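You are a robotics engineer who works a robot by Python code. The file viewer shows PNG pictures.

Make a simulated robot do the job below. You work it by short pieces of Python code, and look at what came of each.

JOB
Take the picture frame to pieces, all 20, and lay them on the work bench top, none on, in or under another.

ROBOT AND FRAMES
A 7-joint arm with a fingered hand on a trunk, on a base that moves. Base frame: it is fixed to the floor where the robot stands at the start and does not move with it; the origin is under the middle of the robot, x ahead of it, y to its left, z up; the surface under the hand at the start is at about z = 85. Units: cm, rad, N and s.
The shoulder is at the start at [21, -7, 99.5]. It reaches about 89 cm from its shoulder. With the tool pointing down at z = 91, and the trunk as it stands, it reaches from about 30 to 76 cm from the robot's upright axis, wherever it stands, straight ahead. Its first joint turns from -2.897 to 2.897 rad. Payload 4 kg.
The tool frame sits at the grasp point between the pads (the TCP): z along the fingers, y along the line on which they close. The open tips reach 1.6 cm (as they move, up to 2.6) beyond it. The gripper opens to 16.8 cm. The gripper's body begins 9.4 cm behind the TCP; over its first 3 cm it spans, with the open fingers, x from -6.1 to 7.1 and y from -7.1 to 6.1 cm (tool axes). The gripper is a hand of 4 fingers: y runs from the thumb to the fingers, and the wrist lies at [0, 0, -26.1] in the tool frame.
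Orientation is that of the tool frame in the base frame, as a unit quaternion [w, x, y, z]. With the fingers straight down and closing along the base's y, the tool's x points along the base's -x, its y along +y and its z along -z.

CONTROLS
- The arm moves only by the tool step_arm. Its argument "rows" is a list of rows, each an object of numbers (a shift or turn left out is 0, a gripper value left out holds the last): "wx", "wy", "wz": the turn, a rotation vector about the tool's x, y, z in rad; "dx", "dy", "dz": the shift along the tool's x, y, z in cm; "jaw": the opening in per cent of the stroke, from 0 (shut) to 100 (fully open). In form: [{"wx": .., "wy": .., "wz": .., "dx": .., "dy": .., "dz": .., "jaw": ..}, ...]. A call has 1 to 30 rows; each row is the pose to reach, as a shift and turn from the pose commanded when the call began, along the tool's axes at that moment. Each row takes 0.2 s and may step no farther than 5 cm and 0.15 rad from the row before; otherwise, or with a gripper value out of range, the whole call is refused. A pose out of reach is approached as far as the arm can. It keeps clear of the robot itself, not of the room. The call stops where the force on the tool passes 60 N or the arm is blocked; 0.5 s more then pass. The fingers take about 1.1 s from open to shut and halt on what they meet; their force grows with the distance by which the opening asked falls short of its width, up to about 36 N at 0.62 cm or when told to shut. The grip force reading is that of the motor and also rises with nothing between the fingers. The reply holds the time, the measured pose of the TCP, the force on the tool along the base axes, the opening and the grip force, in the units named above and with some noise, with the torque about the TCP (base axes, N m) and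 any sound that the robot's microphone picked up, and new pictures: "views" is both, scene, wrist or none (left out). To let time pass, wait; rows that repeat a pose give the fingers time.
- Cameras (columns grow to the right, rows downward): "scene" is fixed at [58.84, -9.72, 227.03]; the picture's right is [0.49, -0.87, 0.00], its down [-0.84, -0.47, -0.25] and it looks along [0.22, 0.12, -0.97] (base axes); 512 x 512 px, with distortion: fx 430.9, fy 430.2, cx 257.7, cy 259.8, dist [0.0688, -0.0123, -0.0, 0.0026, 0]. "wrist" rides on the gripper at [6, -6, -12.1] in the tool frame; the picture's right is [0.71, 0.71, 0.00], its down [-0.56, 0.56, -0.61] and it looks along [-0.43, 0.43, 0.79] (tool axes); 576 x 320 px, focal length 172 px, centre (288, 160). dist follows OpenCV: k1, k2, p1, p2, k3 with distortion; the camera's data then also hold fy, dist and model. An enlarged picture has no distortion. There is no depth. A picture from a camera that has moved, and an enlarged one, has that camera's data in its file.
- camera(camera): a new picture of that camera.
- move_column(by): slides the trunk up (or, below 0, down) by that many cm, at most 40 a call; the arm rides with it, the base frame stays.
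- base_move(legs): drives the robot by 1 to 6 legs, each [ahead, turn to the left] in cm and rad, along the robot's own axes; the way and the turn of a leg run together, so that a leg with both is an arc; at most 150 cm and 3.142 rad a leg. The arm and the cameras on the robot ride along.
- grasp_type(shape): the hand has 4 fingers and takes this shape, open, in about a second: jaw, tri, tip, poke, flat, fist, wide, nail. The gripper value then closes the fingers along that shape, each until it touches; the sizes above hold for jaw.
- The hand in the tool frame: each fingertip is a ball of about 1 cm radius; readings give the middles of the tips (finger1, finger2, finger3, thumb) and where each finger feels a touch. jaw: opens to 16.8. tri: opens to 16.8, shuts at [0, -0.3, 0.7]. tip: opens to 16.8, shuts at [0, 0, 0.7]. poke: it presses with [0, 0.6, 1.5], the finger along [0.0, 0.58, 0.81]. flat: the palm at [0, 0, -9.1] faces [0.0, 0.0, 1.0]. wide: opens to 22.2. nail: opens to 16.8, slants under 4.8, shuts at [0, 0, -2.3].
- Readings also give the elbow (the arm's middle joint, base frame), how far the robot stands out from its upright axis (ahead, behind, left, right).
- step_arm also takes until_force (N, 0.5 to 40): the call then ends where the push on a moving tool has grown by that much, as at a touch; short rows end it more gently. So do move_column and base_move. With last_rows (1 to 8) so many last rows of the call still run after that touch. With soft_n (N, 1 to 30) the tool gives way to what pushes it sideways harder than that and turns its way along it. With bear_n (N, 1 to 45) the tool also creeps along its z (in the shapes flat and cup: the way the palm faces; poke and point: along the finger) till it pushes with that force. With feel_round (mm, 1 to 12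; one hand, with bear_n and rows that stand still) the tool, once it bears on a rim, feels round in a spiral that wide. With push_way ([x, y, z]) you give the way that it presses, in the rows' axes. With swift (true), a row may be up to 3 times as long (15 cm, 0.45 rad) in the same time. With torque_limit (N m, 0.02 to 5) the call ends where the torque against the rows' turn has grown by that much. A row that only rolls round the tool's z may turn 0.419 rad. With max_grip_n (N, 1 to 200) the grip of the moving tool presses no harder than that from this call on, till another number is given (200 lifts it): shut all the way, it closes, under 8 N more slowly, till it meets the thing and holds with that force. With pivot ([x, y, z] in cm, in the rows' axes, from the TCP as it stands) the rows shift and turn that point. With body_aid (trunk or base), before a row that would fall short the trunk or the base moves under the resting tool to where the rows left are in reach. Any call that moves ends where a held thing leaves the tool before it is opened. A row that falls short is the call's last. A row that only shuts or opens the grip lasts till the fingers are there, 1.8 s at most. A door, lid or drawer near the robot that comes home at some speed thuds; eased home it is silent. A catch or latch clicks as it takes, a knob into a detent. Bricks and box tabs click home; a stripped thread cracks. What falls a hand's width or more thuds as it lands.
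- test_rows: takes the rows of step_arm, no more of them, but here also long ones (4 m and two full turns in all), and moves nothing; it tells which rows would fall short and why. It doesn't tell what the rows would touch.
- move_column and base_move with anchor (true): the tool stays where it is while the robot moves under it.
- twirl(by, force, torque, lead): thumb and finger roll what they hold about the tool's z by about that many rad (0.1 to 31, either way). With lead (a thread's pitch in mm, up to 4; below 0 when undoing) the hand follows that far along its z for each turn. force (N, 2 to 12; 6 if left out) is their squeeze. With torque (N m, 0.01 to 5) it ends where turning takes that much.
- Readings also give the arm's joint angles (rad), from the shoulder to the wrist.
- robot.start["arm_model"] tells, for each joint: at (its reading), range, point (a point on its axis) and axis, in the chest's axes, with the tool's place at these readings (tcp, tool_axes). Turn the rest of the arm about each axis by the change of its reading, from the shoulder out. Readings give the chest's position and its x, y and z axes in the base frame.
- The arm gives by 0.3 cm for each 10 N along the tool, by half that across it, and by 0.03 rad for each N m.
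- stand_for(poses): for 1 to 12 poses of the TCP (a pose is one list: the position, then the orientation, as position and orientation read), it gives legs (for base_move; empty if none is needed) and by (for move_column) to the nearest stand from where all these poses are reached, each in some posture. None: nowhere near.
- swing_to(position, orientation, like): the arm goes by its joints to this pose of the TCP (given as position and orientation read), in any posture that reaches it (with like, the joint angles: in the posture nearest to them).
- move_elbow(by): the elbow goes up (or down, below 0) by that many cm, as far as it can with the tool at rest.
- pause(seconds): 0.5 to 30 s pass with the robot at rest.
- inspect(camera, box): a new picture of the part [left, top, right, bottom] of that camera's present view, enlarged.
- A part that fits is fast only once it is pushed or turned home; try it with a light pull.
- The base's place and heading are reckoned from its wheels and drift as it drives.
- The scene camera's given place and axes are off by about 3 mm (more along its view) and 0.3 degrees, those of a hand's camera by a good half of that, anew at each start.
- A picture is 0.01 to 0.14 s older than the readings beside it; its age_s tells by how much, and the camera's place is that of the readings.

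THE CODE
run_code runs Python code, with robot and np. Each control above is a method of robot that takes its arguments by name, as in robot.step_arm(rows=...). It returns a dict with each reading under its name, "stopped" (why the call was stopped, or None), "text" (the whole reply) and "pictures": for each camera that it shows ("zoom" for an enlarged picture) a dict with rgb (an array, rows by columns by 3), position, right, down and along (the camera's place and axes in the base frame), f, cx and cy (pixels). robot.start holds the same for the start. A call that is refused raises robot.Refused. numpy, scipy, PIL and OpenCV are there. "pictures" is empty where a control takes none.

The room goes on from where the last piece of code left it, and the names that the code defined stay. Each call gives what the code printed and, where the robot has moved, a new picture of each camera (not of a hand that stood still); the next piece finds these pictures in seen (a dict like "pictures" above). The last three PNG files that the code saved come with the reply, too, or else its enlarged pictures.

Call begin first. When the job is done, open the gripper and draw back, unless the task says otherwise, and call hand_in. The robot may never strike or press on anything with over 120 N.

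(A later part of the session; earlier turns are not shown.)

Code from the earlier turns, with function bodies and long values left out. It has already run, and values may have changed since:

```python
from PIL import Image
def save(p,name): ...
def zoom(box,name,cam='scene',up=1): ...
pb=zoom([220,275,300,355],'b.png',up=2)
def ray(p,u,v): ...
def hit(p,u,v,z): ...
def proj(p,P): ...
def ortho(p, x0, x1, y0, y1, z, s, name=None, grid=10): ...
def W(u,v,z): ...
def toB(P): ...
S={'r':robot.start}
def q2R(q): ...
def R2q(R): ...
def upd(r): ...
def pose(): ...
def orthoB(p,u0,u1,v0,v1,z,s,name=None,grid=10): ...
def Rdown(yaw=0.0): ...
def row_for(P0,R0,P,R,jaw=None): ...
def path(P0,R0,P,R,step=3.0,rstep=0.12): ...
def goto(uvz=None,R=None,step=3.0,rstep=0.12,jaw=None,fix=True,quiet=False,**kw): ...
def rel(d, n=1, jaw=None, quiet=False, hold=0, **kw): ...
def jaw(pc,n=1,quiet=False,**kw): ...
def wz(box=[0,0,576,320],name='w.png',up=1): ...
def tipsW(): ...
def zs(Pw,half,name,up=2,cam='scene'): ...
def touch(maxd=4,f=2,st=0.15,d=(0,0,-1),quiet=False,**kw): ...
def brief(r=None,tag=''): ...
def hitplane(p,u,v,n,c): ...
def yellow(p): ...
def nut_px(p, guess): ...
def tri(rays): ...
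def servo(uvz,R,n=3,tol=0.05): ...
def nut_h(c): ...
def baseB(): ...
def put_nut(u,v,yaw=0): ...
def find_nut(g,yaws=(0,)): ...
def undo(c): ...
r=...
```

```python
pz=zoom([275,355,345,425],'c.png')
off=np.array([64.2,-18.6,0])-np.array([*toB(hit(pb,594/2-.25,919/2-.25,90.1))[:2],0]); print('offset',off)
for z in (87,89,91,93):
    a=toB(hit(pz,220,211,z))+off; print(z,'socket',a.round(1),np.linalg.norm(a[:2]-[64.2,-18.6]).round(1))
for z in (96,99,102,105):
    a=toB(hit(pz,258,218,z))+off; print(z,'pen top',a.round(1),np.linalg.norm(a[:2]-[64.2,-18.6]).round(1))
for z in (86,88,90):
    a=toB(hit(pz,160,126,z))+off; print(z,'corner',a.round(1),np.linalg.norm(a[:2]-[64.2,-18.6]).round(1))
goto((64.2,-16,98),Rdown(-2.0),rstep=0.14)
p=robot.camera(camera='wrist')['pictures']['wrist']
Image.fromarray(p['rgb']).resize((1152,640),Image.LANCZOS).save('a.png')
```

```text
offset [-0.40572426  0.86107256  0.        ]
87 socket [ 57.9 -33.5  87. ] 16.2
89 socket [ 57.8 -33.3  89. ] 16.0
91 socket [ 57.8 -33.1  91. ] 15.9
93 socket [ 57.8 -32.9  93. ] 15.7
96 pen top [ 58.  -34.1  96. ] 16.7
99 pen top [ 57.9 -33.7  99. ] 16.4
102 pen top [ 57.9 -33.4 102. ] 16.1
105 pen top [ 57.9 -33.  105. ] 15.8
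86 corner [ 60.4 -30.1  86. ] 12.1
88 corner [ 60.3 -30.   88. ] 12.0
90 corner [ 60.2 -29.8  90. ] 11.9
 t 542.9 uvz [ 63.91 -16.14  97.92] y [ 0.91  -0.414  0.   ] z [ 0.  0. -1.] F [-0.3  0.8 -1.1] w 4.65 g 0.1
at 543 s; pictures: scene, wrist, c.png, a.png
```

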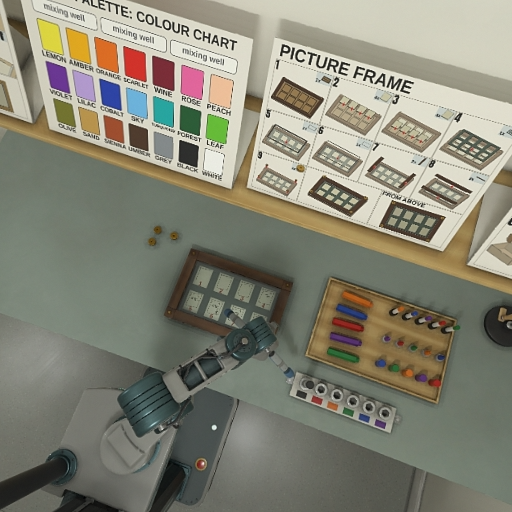

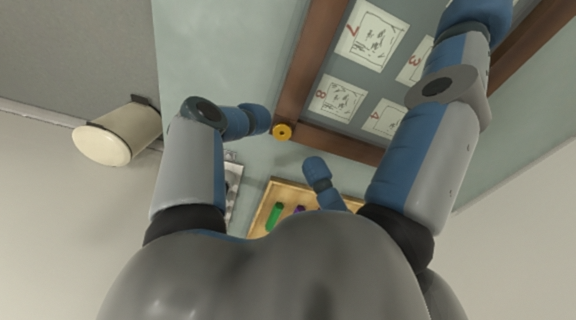

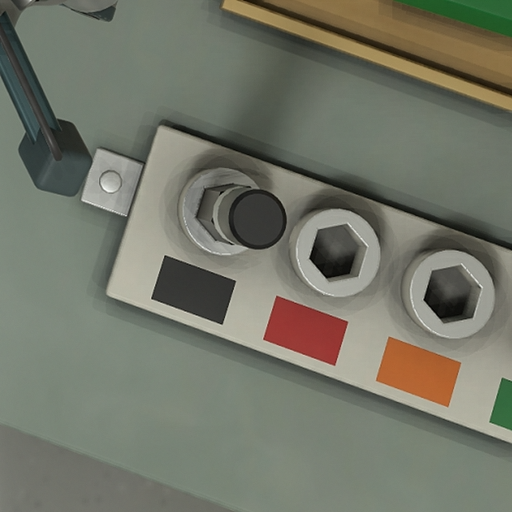

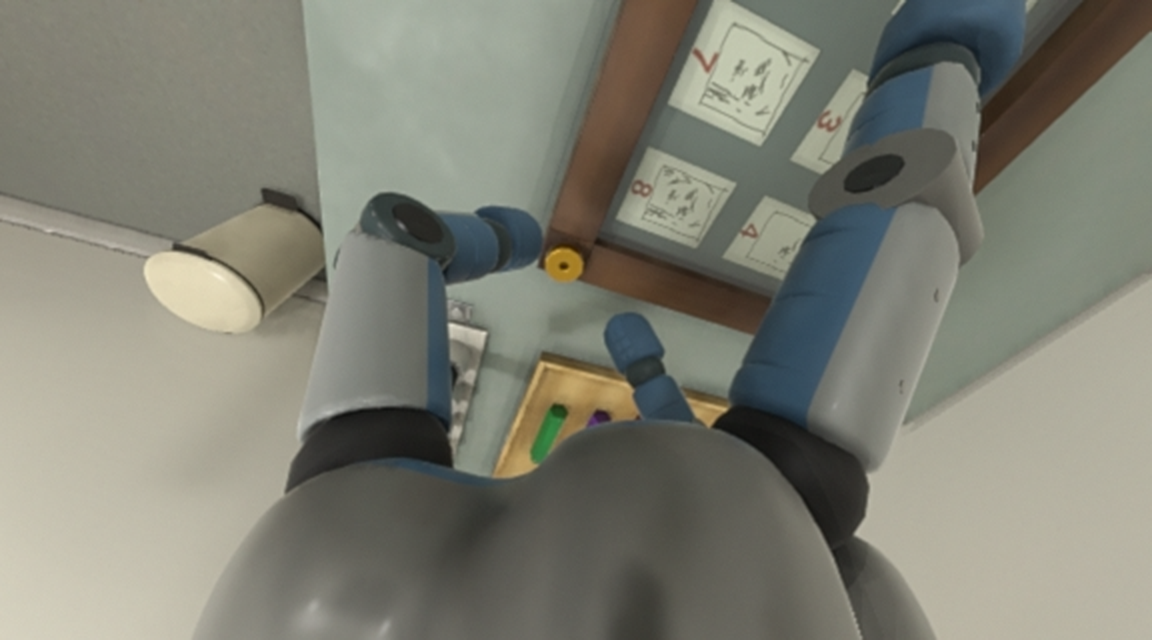

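```python
goto((64.2,-18.6,95),Rdown(0),rstep=0.14)
r=undo((64.17,-18.62))
if not r['stopped']:
    r=upd(robot.twirl(by=-20,force=8,lead=-1.0)); brief()
wz([188,60,388,220],'b.png',1);
```

```text
t 547.0 uvz [ 64.07 -18.7   95.  ] y [ 0.004  1.    -0.002] z [ 0.002 -0.002 -1.   ] F [ 0.1 -0.2 -0.6] w 4.65 g 0.1  
 t 553.4 uvz [ 64.15 -18.57  90.9 ] y [-0.002  1.     0.006] z [-0.003  0.006 -1.   ] F [ 0.8 -1.5  0.4] w 4.05 g 0.0  
 t 555.0 uvz [ 64.16 -18.59  90.81] y [-0.     1.     0.006] z [-0.005  0.006 -1.   ] F [-0.4 -0.4 -0.8] w 4.05 g 0.1  
 t 626.5 uvz [ 64.02 -18.67  90.83] y [-0.657  0.754  0.021] z [-0.02   0.011 -1.   ] F [-0.3  1.   0.1] w 3.05 g 0.0  ['mean force: [-0.1, 0.28, -0.36]', 'fingers rolled: -16.406', 'strokes: 6']
 t 682.5 uvz [ 64.02 -18.78  91.42] y [-0.668  0.744  0.017] z [-0.017  0.008 -1.   ] F [ 0.  -0.5 -1.5] w 2.04 g 8.1 STOP:it has come off its thread and is still held ['touch: [None, [0.03, 1.19, 0.73], None, [-0.07, -1.23, 0.58]]', 'fingers rolled: -12.566', 'strokes: 5']
at 683 s; pictures: scene, wrist, b.png
```

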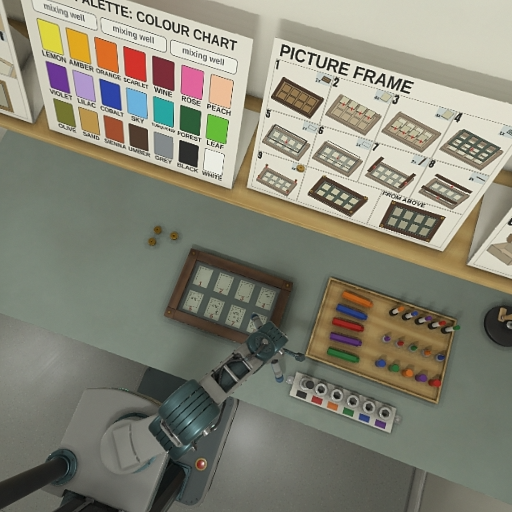

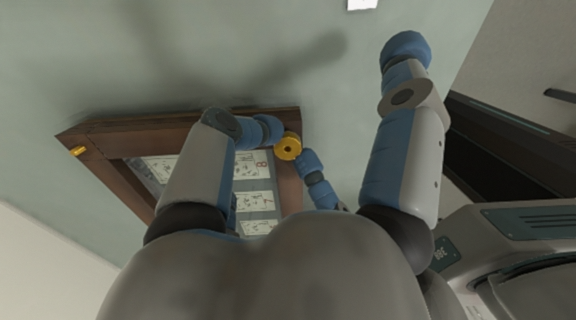

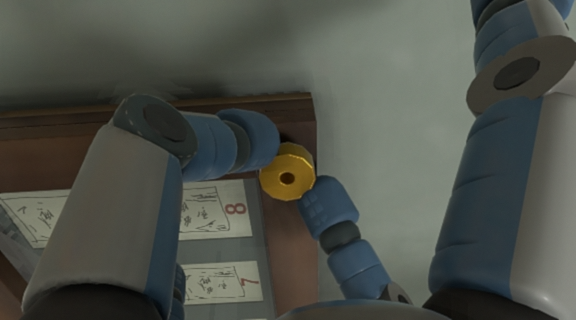

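```python
rel((0,0,2.0),5,until_force=4,max_grip_n=10)
rel((0,0,5),2)
goto((75,5,98),Rdown(0),quiet=True,fix=False)
put_nut(84.5,24)
jaw(30,quiet=True)
goto((85.0,-2.2,95),Rdown(-np.pi/2),rstep=0.14)
p=robot.camera(camera='wrist')['pictures']['wrist']
pz=zs(W(85,-2.2,88.85),70,'a.png',1,'wrist')
orthoB(pz,79,91,-10,6,88.85,50,'b.png',grid=1);
```

```text
t 683.9 uvz [ 64.18 -18.68  93.53] y [-0.668  0.744  0.017] z [-0.017  0.008 -1.   ] F [-0.5  0.5  0.6] w 2.01 g 10.5  ['touch: [None, [0.0, 1.18, 0.69], None, [-0.04, -1.22, 0.69]]']
 t 684.9 uvz [ 63.94 -18.58  98.64] y [-0.668  0.744  0.017] z [-0.017  0.008 -1.   ] F [-0.2  0.2 -0.2] w 2.01 g 10.1  ['touch: [None, [0.05, 1.24, 0.65], None, [0.01, -1.16, 0.58]]']
 t 693.6 uvz [84.63 23.83 86.75] y [0.004 1.    0.004] z [-0.002  0.004 -1.   ] F [-1.1 -0.7  1.5] w 1.95 g 9.8 STOP:stopped in row 11: the force on the tool changed by as much as was ask ['touch: [None, [0.02, 1.3, 0.84], None, [0.03, -1.25, 0.55]]']
 t 697.1 uvz [84.51 23.89 96.65] y [0.006 1.    0.004] z [-0.002  0.004 -1.   ] F [ 0.   0.7 -0.4] w 3.74 g 0.0  
 t 701.1 uvz [85.26 -2.27 94.93] y [ 1.     0.006 -0.002] z [-0.002 -0.004 -1.   ] F [ 0.3 -0.5 -0.4] w 5.04 g 0.1
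at 701 s; pictures: scene, wrist, n.png, a.png, b.png
```

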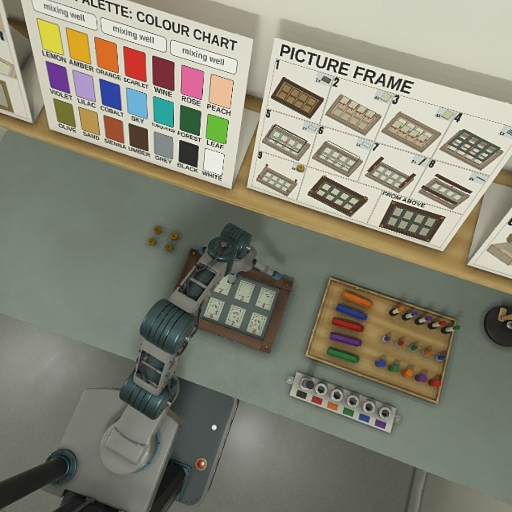

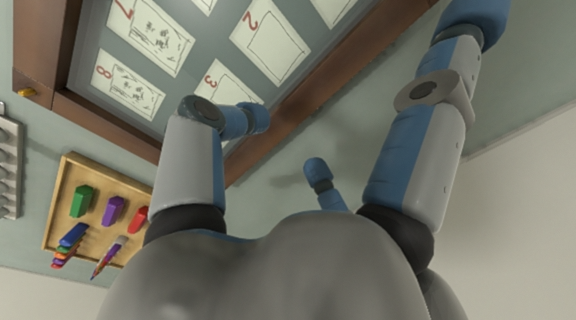

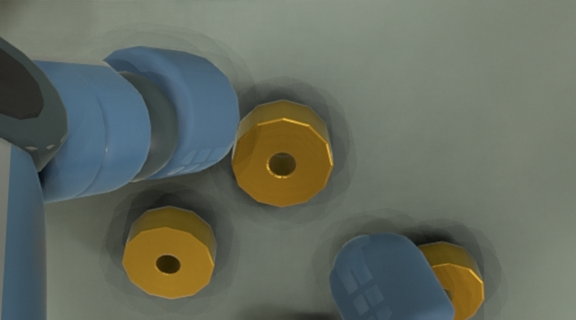

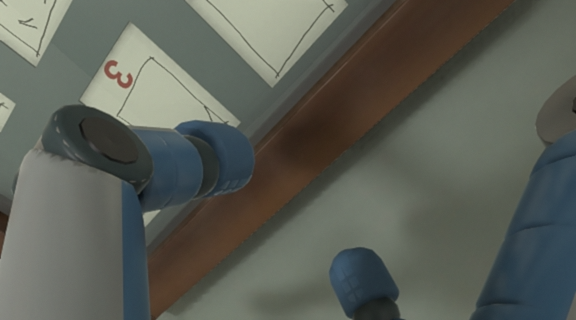

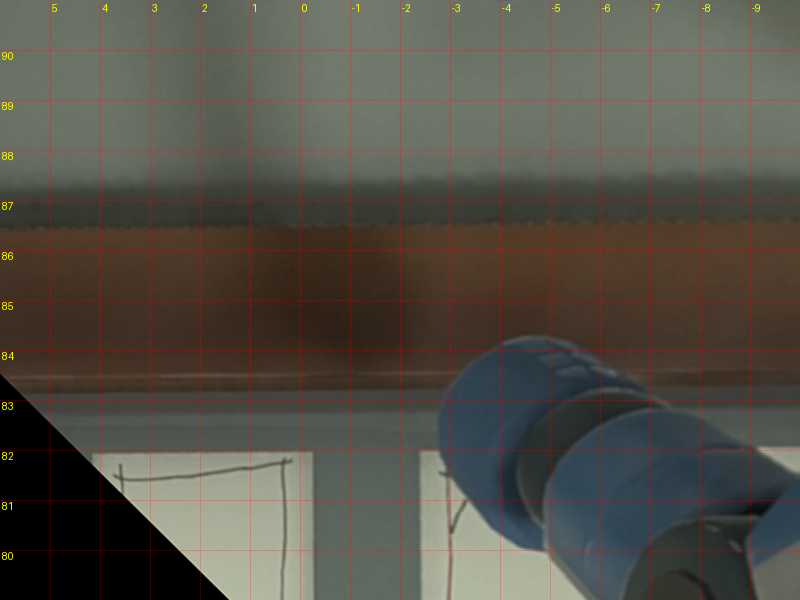

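```python
Rr=Rdown(-np.pi/2+0.008)
jaw(27,quiet=True)
goto((85.05,-2.1,90.5),Rr); servo((85.05,-2.1,90.5),Rr)
touch(2.0,2,0.15)
rel((0,0,0.12),1)
jaw(0,max_grip_n=8)
wz([188,60,388,220],'b.png',1);
```

```text
t 703.0 uvz [84.98 -2.12 90.48] y [ 1.     0.009 -0.002] z [-0.002 -0.004 -1.   ] F [ 1.   0.7 -1.1] w 4.55 g 0.0  
 t 707.5 uvz [84.92 -2.06 89.24] y [ 1.     0.004 -0.005] z [-0.005  0.003 -1.   ] F [-0.1  0.4  2.3] w 4.48 g 0.0 STOP:stopped in row 11: the force on the tool changed by as much as was ask ['touch: [None, None, None, [-0.16, -3.25, 1.84]]']
 t 707.7 uvz [84.93 -2.06 89.26] y [ 1.     0.004 -0.005] z [-0.005  0.003 -1.   ] F [ 0.1 -0.1  0.2] w 4.47 g 0.0  ['touch: [None, None, None, [-0.27, -3.31, 1.86]]']
 t 709.3 uvz [84.93 -2.06 89.26] y [ 1.     0.004 -0.004] z [-0.004  0.002 -1.   ] F [-0.5 -0.9  0.9] w 2.7 g 8.2  ['mean force: [-0.33, -0.1, 0.94]', 'touch: [[11.37, 0.01, 0.46], [-0.04, 1.62, 0.78], [-11.53, -0.05, 0.35], [0.04, -1.56, 0.62]]']
[[11.41, -0.04, -0.52], [0.04, 2.32, 0.68], [-11.51, 0.05, -0.59], [-0.06, -2.27, 0.56]]
at 709 s; pictures: scene, wrist, b.png
```

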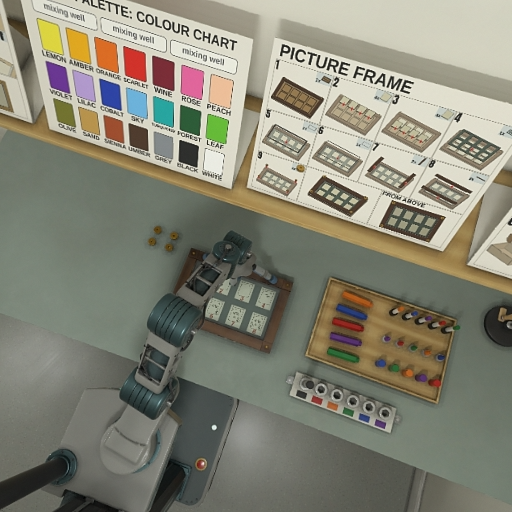

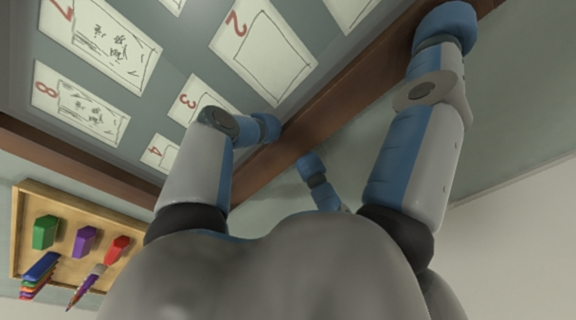

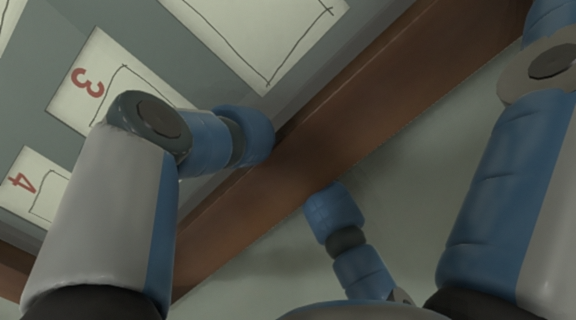

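```python
rel((0,0,1.0),5,until_force=5)
rel((0,0,2.0),6,until_force=5)
print(S['r']['fingertips'])
```

```text
t 710.8 uvz [85.04 -2.04 90.22] y [ 1.     0.004 -0.004] z [-0.004  0.002 -1.   ] F [0.1 0.5 0.1] w 2.69 g 8.5  
 t 712.4 uvz [84.98 -1.89 92.24] y [ 1.     0.004 -0.004] z [-0.004  0.005 -1.   ] F [-0.8 -0.2 -0.7] w 2.47 g 7.9  ['touch: [None, [0.01, 1.49, 1.48], None, [-0.13, -1.65, 1.47]]']
[[9.75, 0.0, 0.46], [-0.01, 1.62, 0.26], [-9.75, -0.04, 0.54], [0.02, -1.58, 0.46]]
at 712 s; pictures: scene, wrist
```

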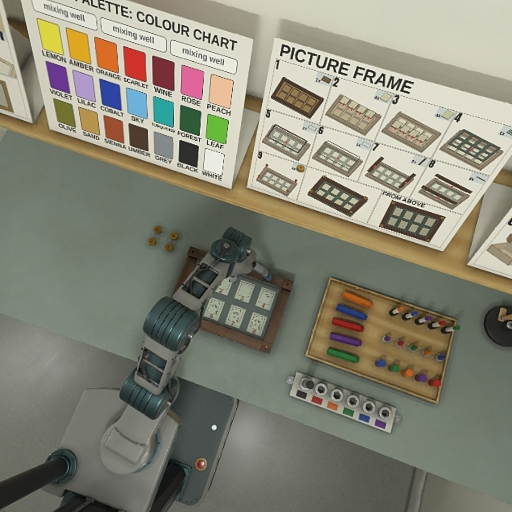

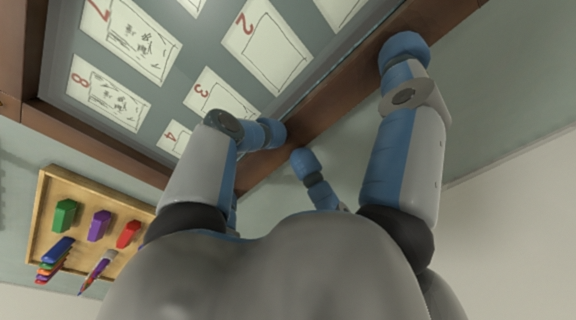

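```python
r=upd(robot.pause(seconds=1.0)); brief(); print(r['fingertips'])
wz([188,60,388,220],'a.png',2);
zoom([215,225,305,315],'b.png',up=2);
```

```text
t 713.4 uvz [84.99 -1.89 92.23] y [ 1.     0.004 -0.004] z [-0.004  0.005 -1.   ] F [-0.2  1.  -0.8] w 2.47 g 7.6  ['mean force: [-0.05, 0.19, -0.93]', 'touch: [None, [0.07, 1.49, 1.38], None, [-0.19, -1.62, 1.51]]']
[[9.75, 0.0, 0.46], [-0.01, 1.62, 0.26], [-9.75, -0.04, 0.54], [0.02, -1.58, 0.46]]
at 713 s; pictures: scene, wrist, a.png, b.png
```

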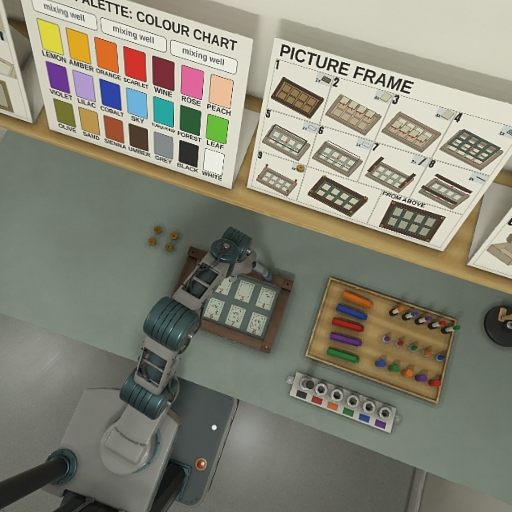

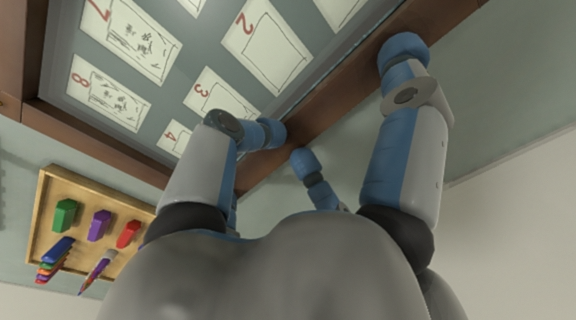

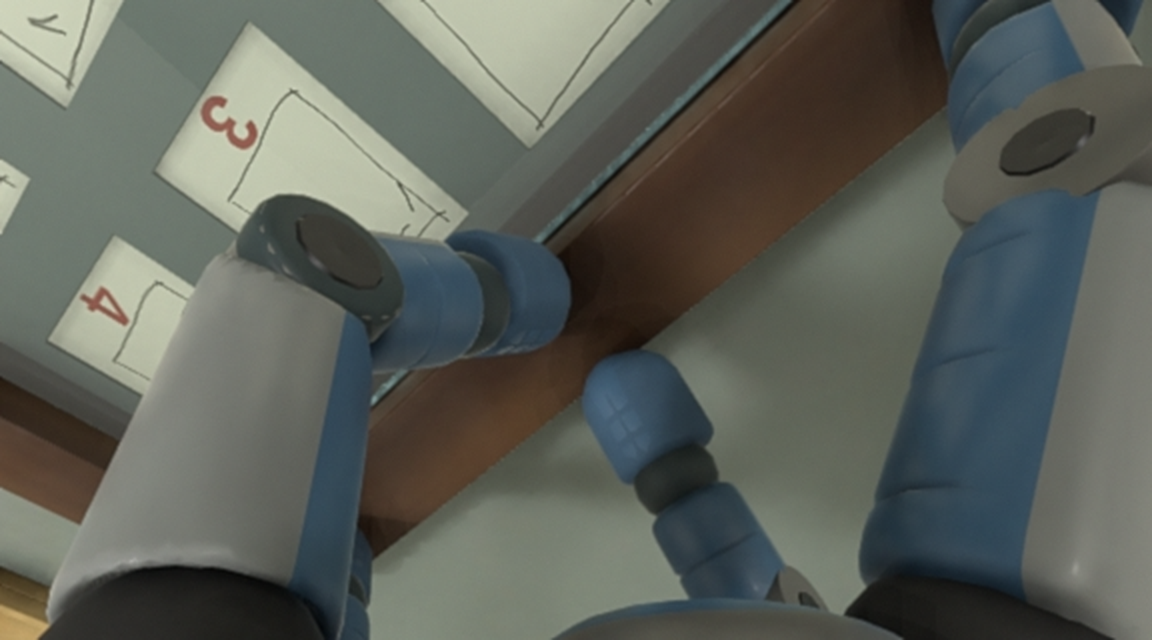

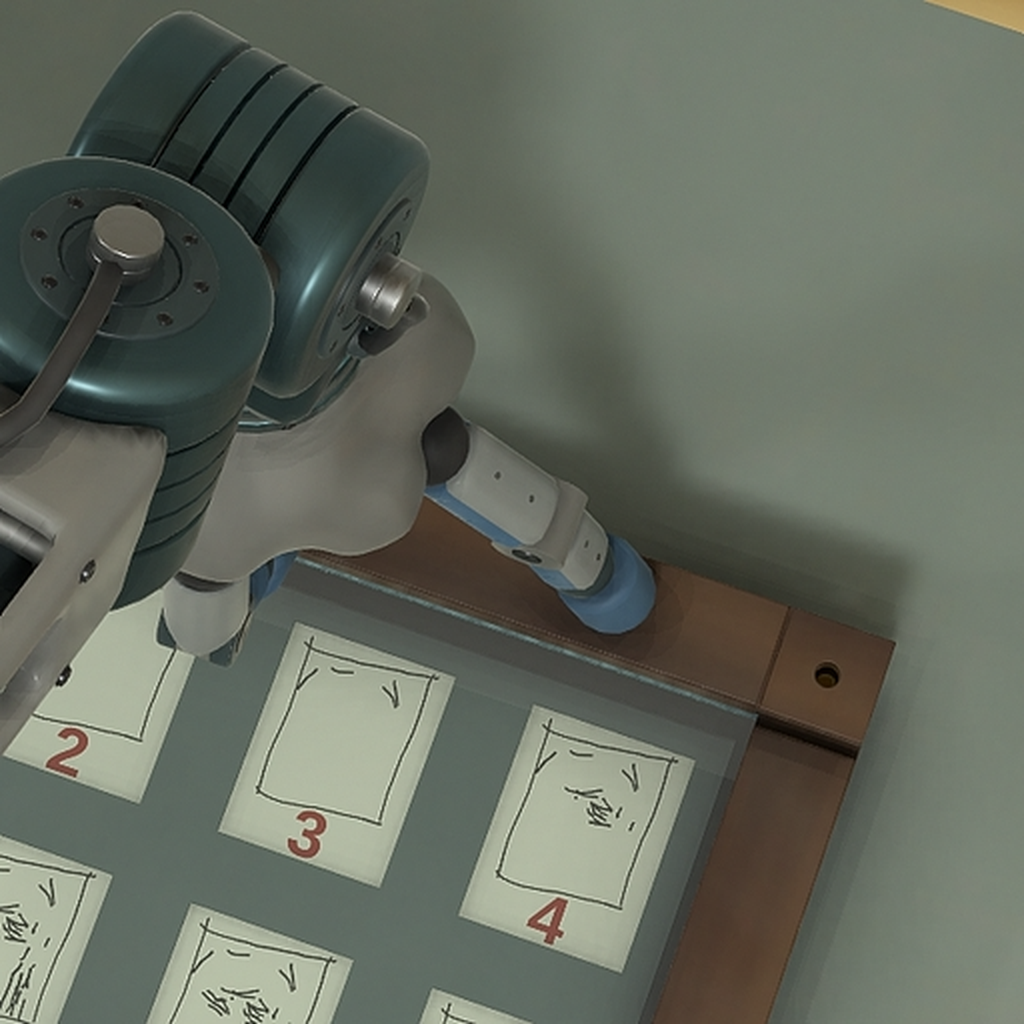

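```python
P0,R0=pose()
for tgt in [(97,-2,88),(96,-2,88)]:
    print(tgt,robot.test_rows(rows=[row_for(P0,R0,W(*tgt),Rr)])['text'][:130])
r=rel((5,0,0.2),14)
if not r['stopped']: r=rel((2,0,-2.0),8)
print(r['fingertips'])
```

```text
(97, -2, 88) every row is in reach
fingertips at the last pose, as now bent (base frame): [[94.2, 23.8, 87.6], [97.5, 14.6, 87.8], [97.7, 4.7, 
(96, -2, 88) every row is in reach
fingertips at the last pose, as now bent (base frame): [[93.2, 23.7, 87.5], [96.6, 14.4, 87.8], [96.7, 4.5, 
 t 716.6 uvz [90.06 -2.07 92.32] y [ 1.     0.004 -0.005] z [-0.005  0.003 -1.   ] F [-0.5 -0.1 -0.6] w 2.47 g 8.3  ['touch: [None, [-0.01, 1.51, 1.42], None, [-0.11, -1.58, 1.49]]']
 t 718.7 uvz [92.05 -2.   90.52] y [ 1.     0.004 -0.004] z [-0.004  0.005 -1.   ] F [-0.   0.4 -0.6] w 2.47 g 7.8  ['touch: [None, [0.02, 1.52, 1.38], None, [-0.06, -1.56, 1.44]]']
[[9.75, 0.0, 0.46], [-0.01, 1.62, 0.26], [-9.75, -0.04, 0.54], [0.02, -1.58, 0.46]]
at 719 s; pictures: scene, wrist
```

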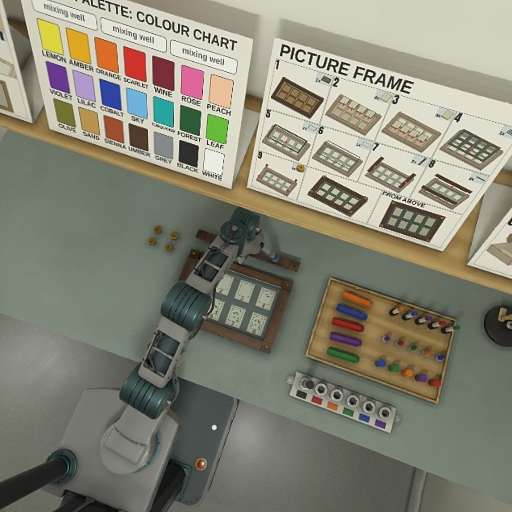

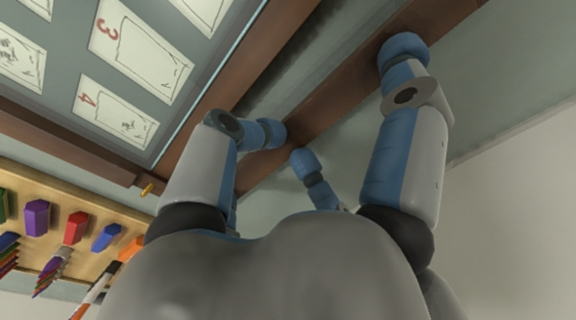

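```python
r=rel((5,0,-1.5),14)
touch(2,1.5,0.12)
jaw(27)
rel((0,0,7),4)
goto((83,-2,94),Rdown(0.785),rstep=0.14)
pz=zs(W(84,0,87.4),40,'a.png',2,'wrist')
```

```text
t 722.0 uvz [96.98 -1.94 88.86] y [ 1.     0.004 -0.004] z [-0.004  0.005 -1.   ] F [-0.7  0.8 -0.8] w 2.47 g 7.9  ['touch: [None, [0.04, 1.5, 1.38], None, [0.05, -1.55, 1.49]]']
 t 724.9 uvz [96.92 -2.04 87.89] y [ 1.     0.004 -0.004] z [-0.004  0.005 -1.   ] F [ 0.1 -0.2 -0.1] w 2.47 g 8.3 STOP:stopped in row 12: the force on the tool changed by as much as was ask ['touch: [None, [0.05, 1.48, 1.39], [-9.78, -0.01, 1.42], [0.01, -1.61, 1.49]]']
 t 725.8 uvz [96.93 -2.04 87.88] y [ 1.     0.004 -0.004] z [-0.004  0.005 -1.   ] F [-0.8  1.3  0.1] w 4.59 g 0.1  ['mean force: [0.13, 0.09, -0.03]']
[[12.32, 0.04, -1.18], [0.02, 3.18, 0.62], [-12.3, -0.01, -1.23], [-0.06, -3.18, 0.71]]
 t 726.7 uvz [96.96 -1.94 92.21] y [1.    0.004 0.002] z [ 0.002  0.001 -1.   ] F [-0.  -0.1  1.6] w 4.62 g 0.1  ["out of reach, approached as far as the arm can: row 3 (row 3: the arm can't take that pose from this posture; short by 0.9 cm and 0.0 rad)"]
 t 731.2 uvz [82.98 -1.89 93.92] y [-0.701  0.713  0.004] z [ 0.     0.006 -1.   ] F [-0.5 -0.3  0.4] w 4.62 g 0.1
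at 731 s; pictures: scene, wrist, a.png
```

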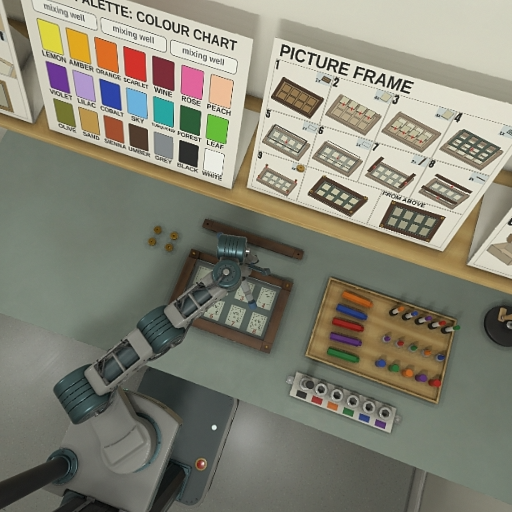

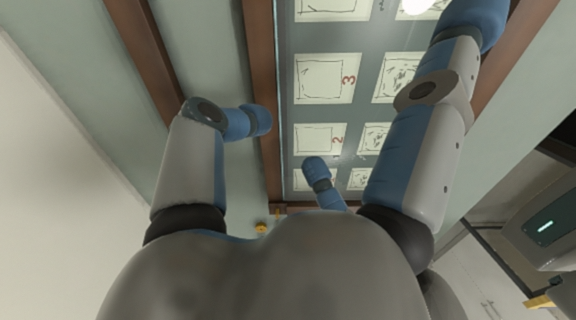

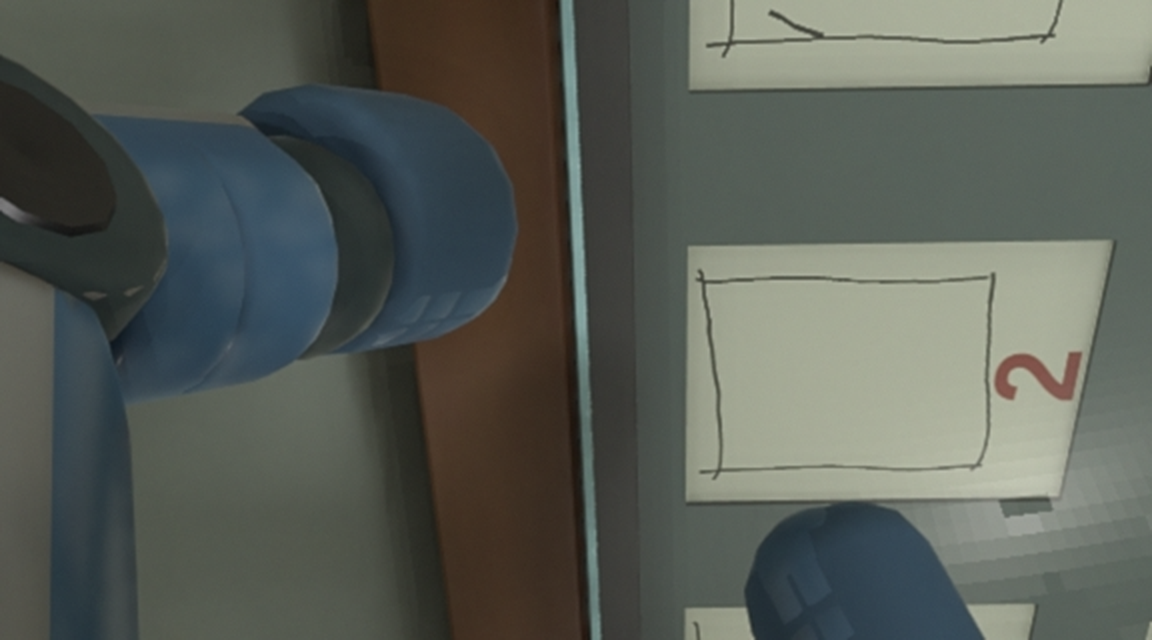

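```python
goto((64.1,-2.1,96),Rdown(-0.785+0.008),rstep=0.14)
r=upd(robot.grasp_type(shape='jaw')); jaw(42)
pz=zs(W(64.1,-2.1,88.85),70,'a.png',1,'wrist')
orthoB(pz,58,70,-10,6,88.85,50,'b.png',grid=1);
```

```text
t 736.2 uvz [64.06 -1.98 95.92] y [ 0.7    0.715 -0.002] z [-0.005  0.003 -1.   ] F [ 0.2 -0.1  0.2] w 4.62 g 0.0  
 t 739.2 uvz [64.06 -2.   95.93] y [ 0.7    0.715 -0.002] z [-0.005  0.003 -1.   ] F [-0.6  0.2  0.9] w 7.05 g 0.0  ['mean force: [-0.07, 0.13, 0.11]']
[[4.33, -0.02, 0.64], [-0.05, 4.35, 0.62], [-4.42, 0.01, 0.65], [0.03, -4.38, 0.59]]
at 739 s; pictures: scene, wrist, a.png, b.png
```

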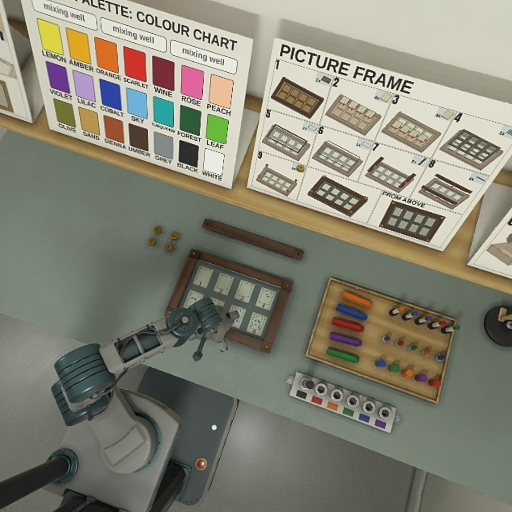

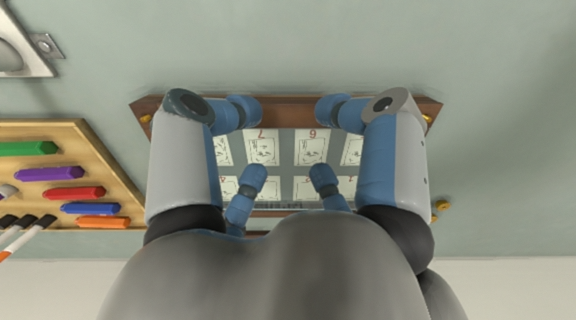

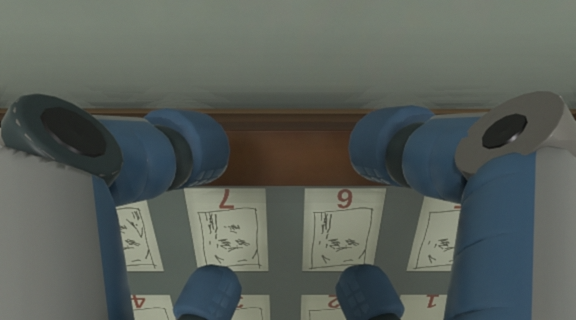

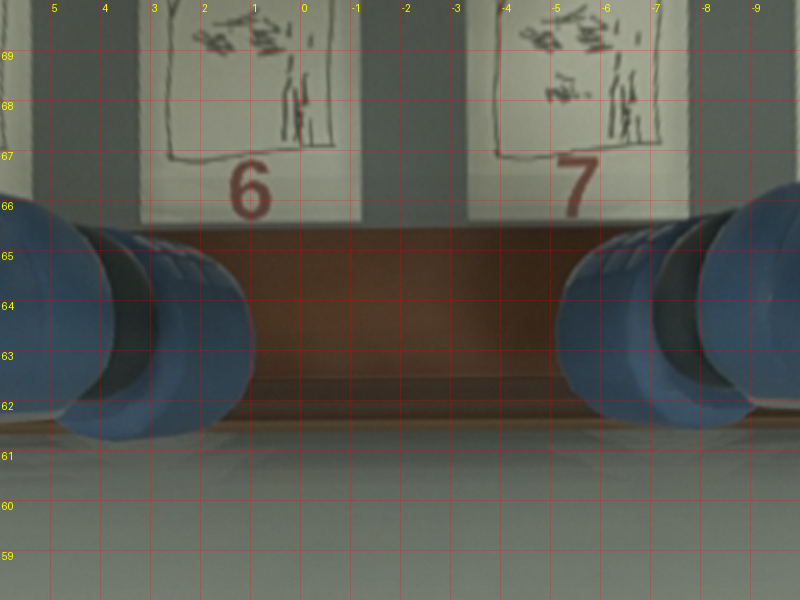

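```python
R4=Rdown(-np.pi/4+0.003)
goto((63.97,-2.25,90.5),R4); servo((63.97,-2.25,90.5),R4)
touch(2.0,2,0.15)
rel((0,0,0.12),1)
jaw(0,max_grip_n=10)
r=upd(robot.pause(seconds=1.5)); brief(); print(r['fingertips'])
wz([188,60,388,220],'b.png',1);
```

```text
t 740.7 uvz [64.01 -2.2  90.66] y [0.706 0.708 0.003] z [ 0.003  0.001 -1.   ] F [0.1 0.7 0.7] w 7.06 g 0.0  
 t 744.9 uvz [64.05 -2.33 89.19] y [0.706 0.708 0.004] z [ 0.004  0.003 -1.   ] F [-0.1 -0.7  1.2] w 7.07 g 0.0 STOP:stopped in row 11: the force on the tool changed by as much as was ask ['touch: [None, [0.19, 4.67, 1.88], None, None]']
 t 745.5 uvz [64.05 -2.28 89.34] y [0.706 0.708 0.003] z [ 0.003  0.001 -1.   ] F [ 0.3  0.5 -0.4] w 7.07 g 0.1  
 t 747.0 uvz [64.04 -2.28 89.29] y [0.706 0.708 0.003] z [ 0.003  0.001 -1.   ] F [-0.2  0.1 -0.8] w 4.74 g 9.7  ['mean force: [-0.19, -0.31, -0.27]', 'touch: [[2.75, 0.5, 0.59], [0.56, 2.67, 0.66], [-2.73, -0.47, 0.52], [-0.42, -2.65, 0.58]]']
[[3.17, -0.02, 0.51], [0.0, 3.17, 0.6], [-3.27, 0.04, 0.67], [-0.05, -3.06, 0.62]]
 t 748.5 uvz [64.05 -2.28 89.3 ] y [0.706 0.708 0.003] z [ 0.003  0.001 -1.   ] F [ 0.7 -0.6  0.6] w 4.73 g 10.2  ['mean force: [0.04, -0.02, 0.21]', 'touch: [[2.72, 0.51, 0.6], [0.46, 2.64, 0.59], [-2.72, -0.49, 0.6], [-0.45, -2.56, 0.62]]']
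[[3.11, 0.02, 0.59], [0.0, 3.17, 0.6], [-3.27, 0.04, 0.67], [-0.05, -3.06, 0.62]]
at 749 s; pictures: scene, wrist, b.png
```

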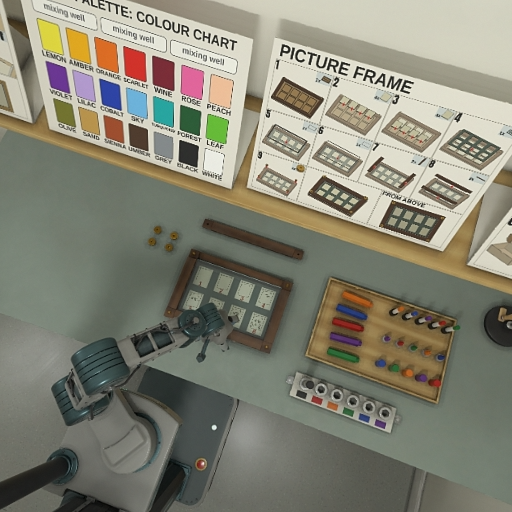

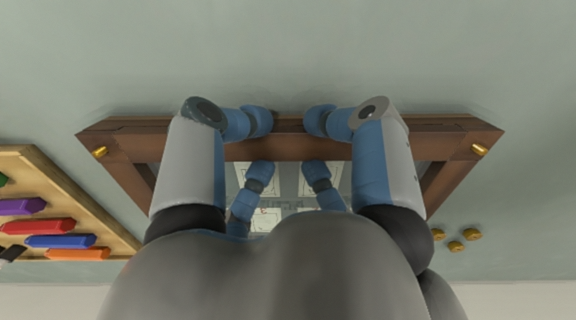

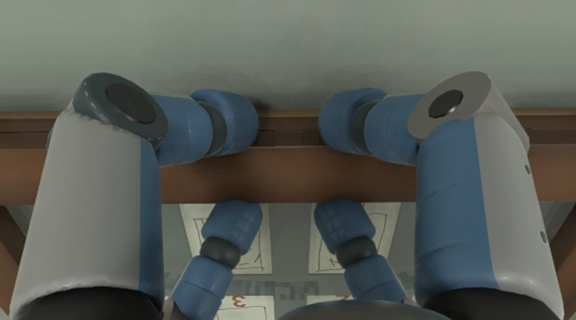

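```python
r=rel((0,0,1.0),5,until_force=5)
r=rel((0,0,3.0),6,until_force=5)
if not r['stopped']:
    goto((91.2,-2.2,93),R4,step=1.5)
    goto((91.2,-2.2,88),R4,step=1)
    touch(2,2,0.12)
    jaw(38)
    rel((0,0,5),4)
```

```text
t 749.8 uvz [64.1  -2.24 90.26] y [0.706 0.708 0.003] z [ 0.003  0.001 -1.   ] F [-0.6  0.6  0. ] w 4.73 g 9.9  ['touch: [[2.68, 0.52, 0.58], [0.52, 2.69, 0.6], [-2.71, -0.52, 0.56], [-0.46, -2.62, 0.58]]']
 t 751.4 uvz [64.09 -2.34 93.21] y [0.706 0.708 0.003] z [ 0.004 -0.    -1.   ] F [ 0.1  0.4 -1.5] w 4.73 g 10.1  ['touch: [[2.67, 0.52, 0.61], [0.46, 2.68, 0.66], [-2.68, -0.47, 0.63], [-0.59, -2.54, 0.69]]']
 t 756.5 uvz [91.19 -2.2  92.88] y [ 0.707  0.707 -0.002] z [-0.001 -0.002 -1.   ] F [ 0.1 -0.2 -1.2] w 4.72 g 10.0  ['touch: [[2.71, 0.51, 0.59], [0.49, 2.71, 0.65], [-2.69, -0.51, 0.66], [-0.45, -2.78, 0.62]]']
 t 758.8 uvz [91.13 -2.23 87.9 ] y [ 0.707  0.707 -0.002] z [-0.001 -0.002 -1.   ] F [ 0.1  0.3 -1.1] w 4.75 g 10.8  ['touch: [[2.68, 0.45, 0.55], [0.52, 2.74, 0.58], [-2.72, -0.55, 0.64], [-0.49, -2.6, 0.64]]']
 t 762.0 uvz [91.29 -2.26 86.65] y [ 0.707  0.707 -0.002] z [-0.001 -0.002 -1.   ] F [0.2 0.1 0.1] w 4.83 g 10.3 STOP:stopped in row 14: the force on the tool changed by as much as was ask ['touch: [[2.72, 0.5, 0.55], [0.5, 2.73, 0.59], [-2.72, -0.52, 0.52], [-0.54, -2.53, 0.61]]']
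 t 763.4 uvz [91.31 -2.24 86.7 ] y [ 0.707  0.707 -0.002] z [-0.001 -0.002 -1.   ] F [-0.7  0.2  0.7] w 6.59 g 8.7  ['mean force: [0.05, -0.12, 0.87]', 'touch: [None, [-0.09, 4.6, 1.68], None, None]']
[[4.09, 0.01, 0.59], [-0.01, 4.4, 0.55], [-4.08, 0.06, 0.56], [-0.05, -4.04, 0.58]]
 t 764.7 uvz [91.12 -2.28 91.7 ] y [ 0.707  0.707 -0.002] z [-0.001 -0.002 -1.   ] F [-0.7 -0.7 -0.2] w 6.36 g 0.0
at 765 s; pictures: scene, wrist
```

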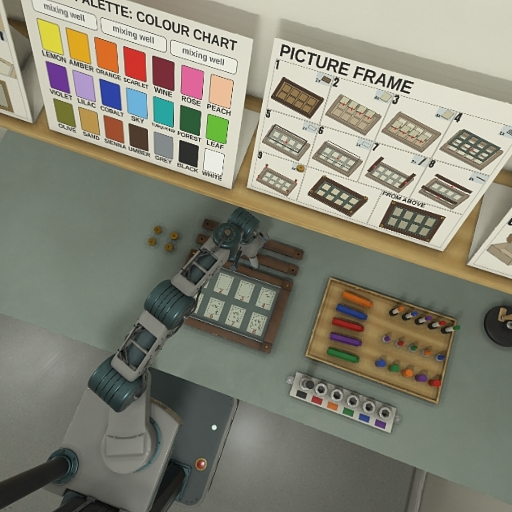

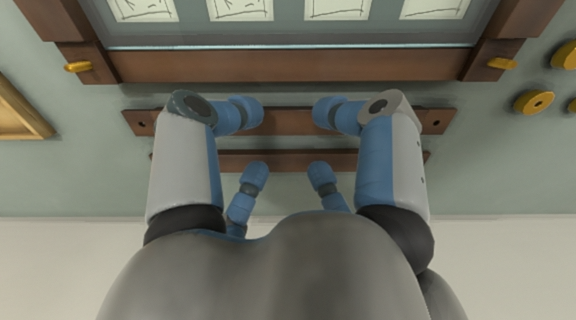

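```python
jaw(42,quiet=True)
goto((85,-10,95),R4,quiet=True,fix=False)
goto((74.6,-18.65,95),R4)
pz=zs(W(74.6,-18.65,88.85),130,'a.png',1,'wrist')
orthoB(pz,60,90,-34,-10,88.85,30,'b.png',grid=2);
```

```text
t 768.4 uvz [ 74.74 -18.72  95.  ] y [ 0.706  0.708 -0.01 ] z [-0.006 -0.008 -1.   ] F [-0.4  0.1  0.2] w 6.98 g 0.1
at 768 s; pictures: scene, wrist, a.png, b.png
```

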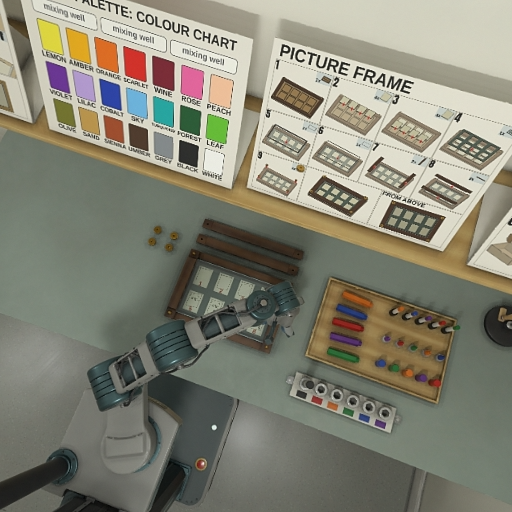

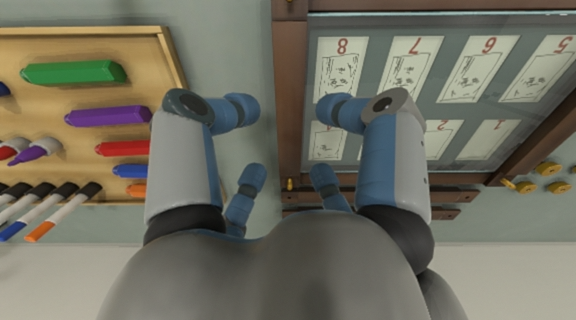

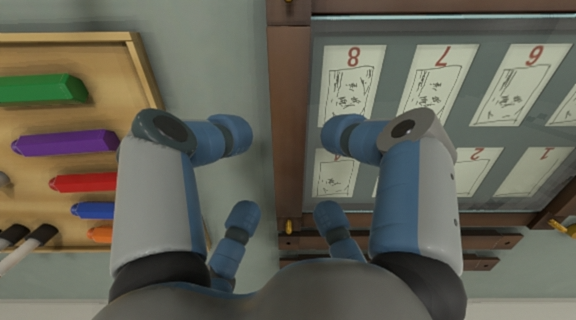

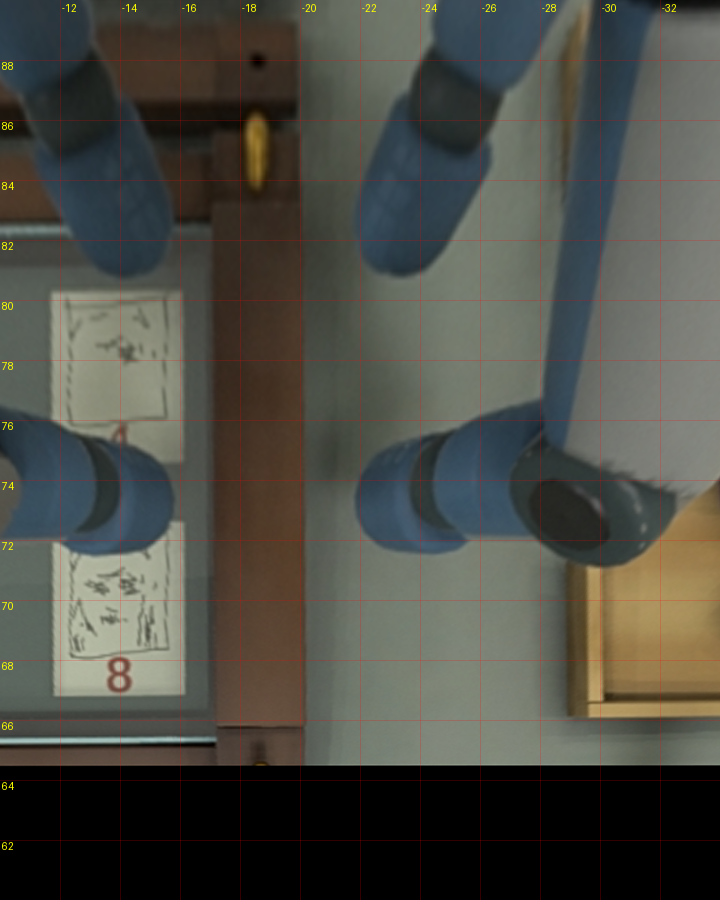

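```python
def grab4(u,v,R,f=10):
    goto((u,v,90.5),R,quiet=True); servo((u,v,90.5),R)
    touch(2.0,2,0.15)
    rel((0,0,0.12),1,quiet=True)
    jaw(0,max_grip_n=f)
    r=rel((0,0,1.0),5,until_force=5)
    if not r['stopped']: r=rel((0,0,3.0),6,until_force=5)
    return r
r=grab4(74.55,-18.6,Rdown(-np.pi/4+0.005))
if not r['stopped'] and r['grasp_force']>5:
    goto((83,-25.6,93),R4,step=1.5)
    goto((83,-25.6,88),R4,step=1)
    touch(2,2,0.12)
    rel((0,0,0.1),1,quiet=True)
    jaw(37)
    rel((0,0,8),4)
    jaw(42,quiet=True)
    goto((74.6,14.3,95),R4)
    pz=zs(W(74.6,14.3,88.85),130,'a.png',1,'wrist')
    orthoB(pz,64,90,4,26,88.85,30,'b.png',grid=2);
```

```text
t 774.3 uvz [ 74.57 -18.58  89.11] y [0.709 0.706 0.002] z [ 0.001  0.002 -1.   ] F [-0.3  0.6  0.7] w 6.99 g 0.0 STOP:stopped in row 11: the force on the tool changed by as much as was ask ['touch: [[4.73, -0.11, 1.64], None, None, None]']
 t 776.2 uvz [ 74.42 -18.6   89.33] y [0.709 0.706 0.   ] z [ 0.  0. -1.] F [-0.2 -1.9 -0.1] w 4.57 g 9.9  ['mean force: [0.34, -0.4, 0.0]', 'touch: [[2.76, -0.46, 0.66], [-0.52, 2.89, 0.61], [-2.6, 0.51, 0.72], [0.44, -2.66, 0.57]]']
[[3.36, -0.05, 0.53], [-0.09, 3.42, 0.57], [-3.12, -0.03, 0.65], [-0.03, -3.09, 0.59]]
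 t 777.8 uvz [ 74.44 -18.68  90.17] y [0.709 0.706 0.   ] z [ 0.  0. -1.] F [-0.3 -0.6 -0.4] w 4.69 g 10.4  ['touch: [[2.79, -0.52, 0.66], [-0.54, 2.79, 0.61], [-2.46, 0.49, 0.69], [0.48, -2.54, 0.64]]']
 t 779.4 uvz [ 74.58 -18.48  93.36] y [ 0.709  0.706 -0.001] z [ 0.001 -0.003 -1.   ] F [-0.4  0.9 -0.5] w 4.56 g 10.5  ['touch: [[2.8, -0.45, 0.51], [-0.48, 2.8, 0.56], [-2.43, 0.47, 0.74], [0.5, -2.62, 0.53]]']
 t 782.2 uvz [ 83.24 -25.75  92.86] y [0.709 0.706 0.005] z [ 0.005  0.002 -1.   ] F [ 0.5 -0.7 -0.7] w 4.56 g 9.8  ['touch: [[2.78, -0.51, 0.63], [-0.52, 2.85, 0.58], [-2.56, 0.54, 0.7], [0.47, -2.61, 0.59]]']
 t 784.2 uvz [ 83.04 -25.68  87.87] y [ 0.701  0.713 -0.002] z [-0.001 -0.002 -1.   ] F [ 0.6 -0.5 -1.5] w 4.56 g 10.3  ['touch: [[2.81, -0.47, 0.65], [-0.44, 2.86, 0.63], [-2.49, 0.52, 0.69], [0.44, -2.63, 0.61]]']
 t 787.4 uvz [ 83.01 -25.53  86.73] y [ 0.701  0.713 -0.002] z [-0.001 -0.002 -1.   ] F [-0.2  0.3  1.1] w 4.6 g 9.9 STOP:stopped in row 14: the force on the tool changed by as much as was ask ['touch: [[2.78, -0.48, 0.55], [-0.49, 2.82, 0.56], [-2.52, 0.4, 0.81], [0.5, -2.43, 0.61]]']
 t 789.3 uvz [ 83.19 -25.59  86.76] y [ 0.701  0.713 -0.002] z [-0.001 -0.002 -1.   ] F [ 0.1 -0.5  0. ] w 6.43 g 0.2  ['mean force: [0.07, 0.05, -0.61]']
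[[4.18, 0.02, 0.6], [0.0, 4.13, 0.56], [-4.08, 0.02, 0.54], [0.01, -4.12, 0.55]]
 t 790.6 uvz [ 83.07 -25.62  94.93] y [ 0.701  0.713 -0.002] z [-0.001 -0.002 -1.   ] F [ 0.6 -0.5  0.6] w 6.39 g 0.0  
 t 795.1 uvz [74.64 14.29 95.2 ] y [0.707 0.707 0.003] z [ 0.003  0.001 -1.   ] F [-0.3 -0.1 -0.1] w 7.15 g 0.1
at 795 s; pictures: scene, wrist, a.png, b.png
```

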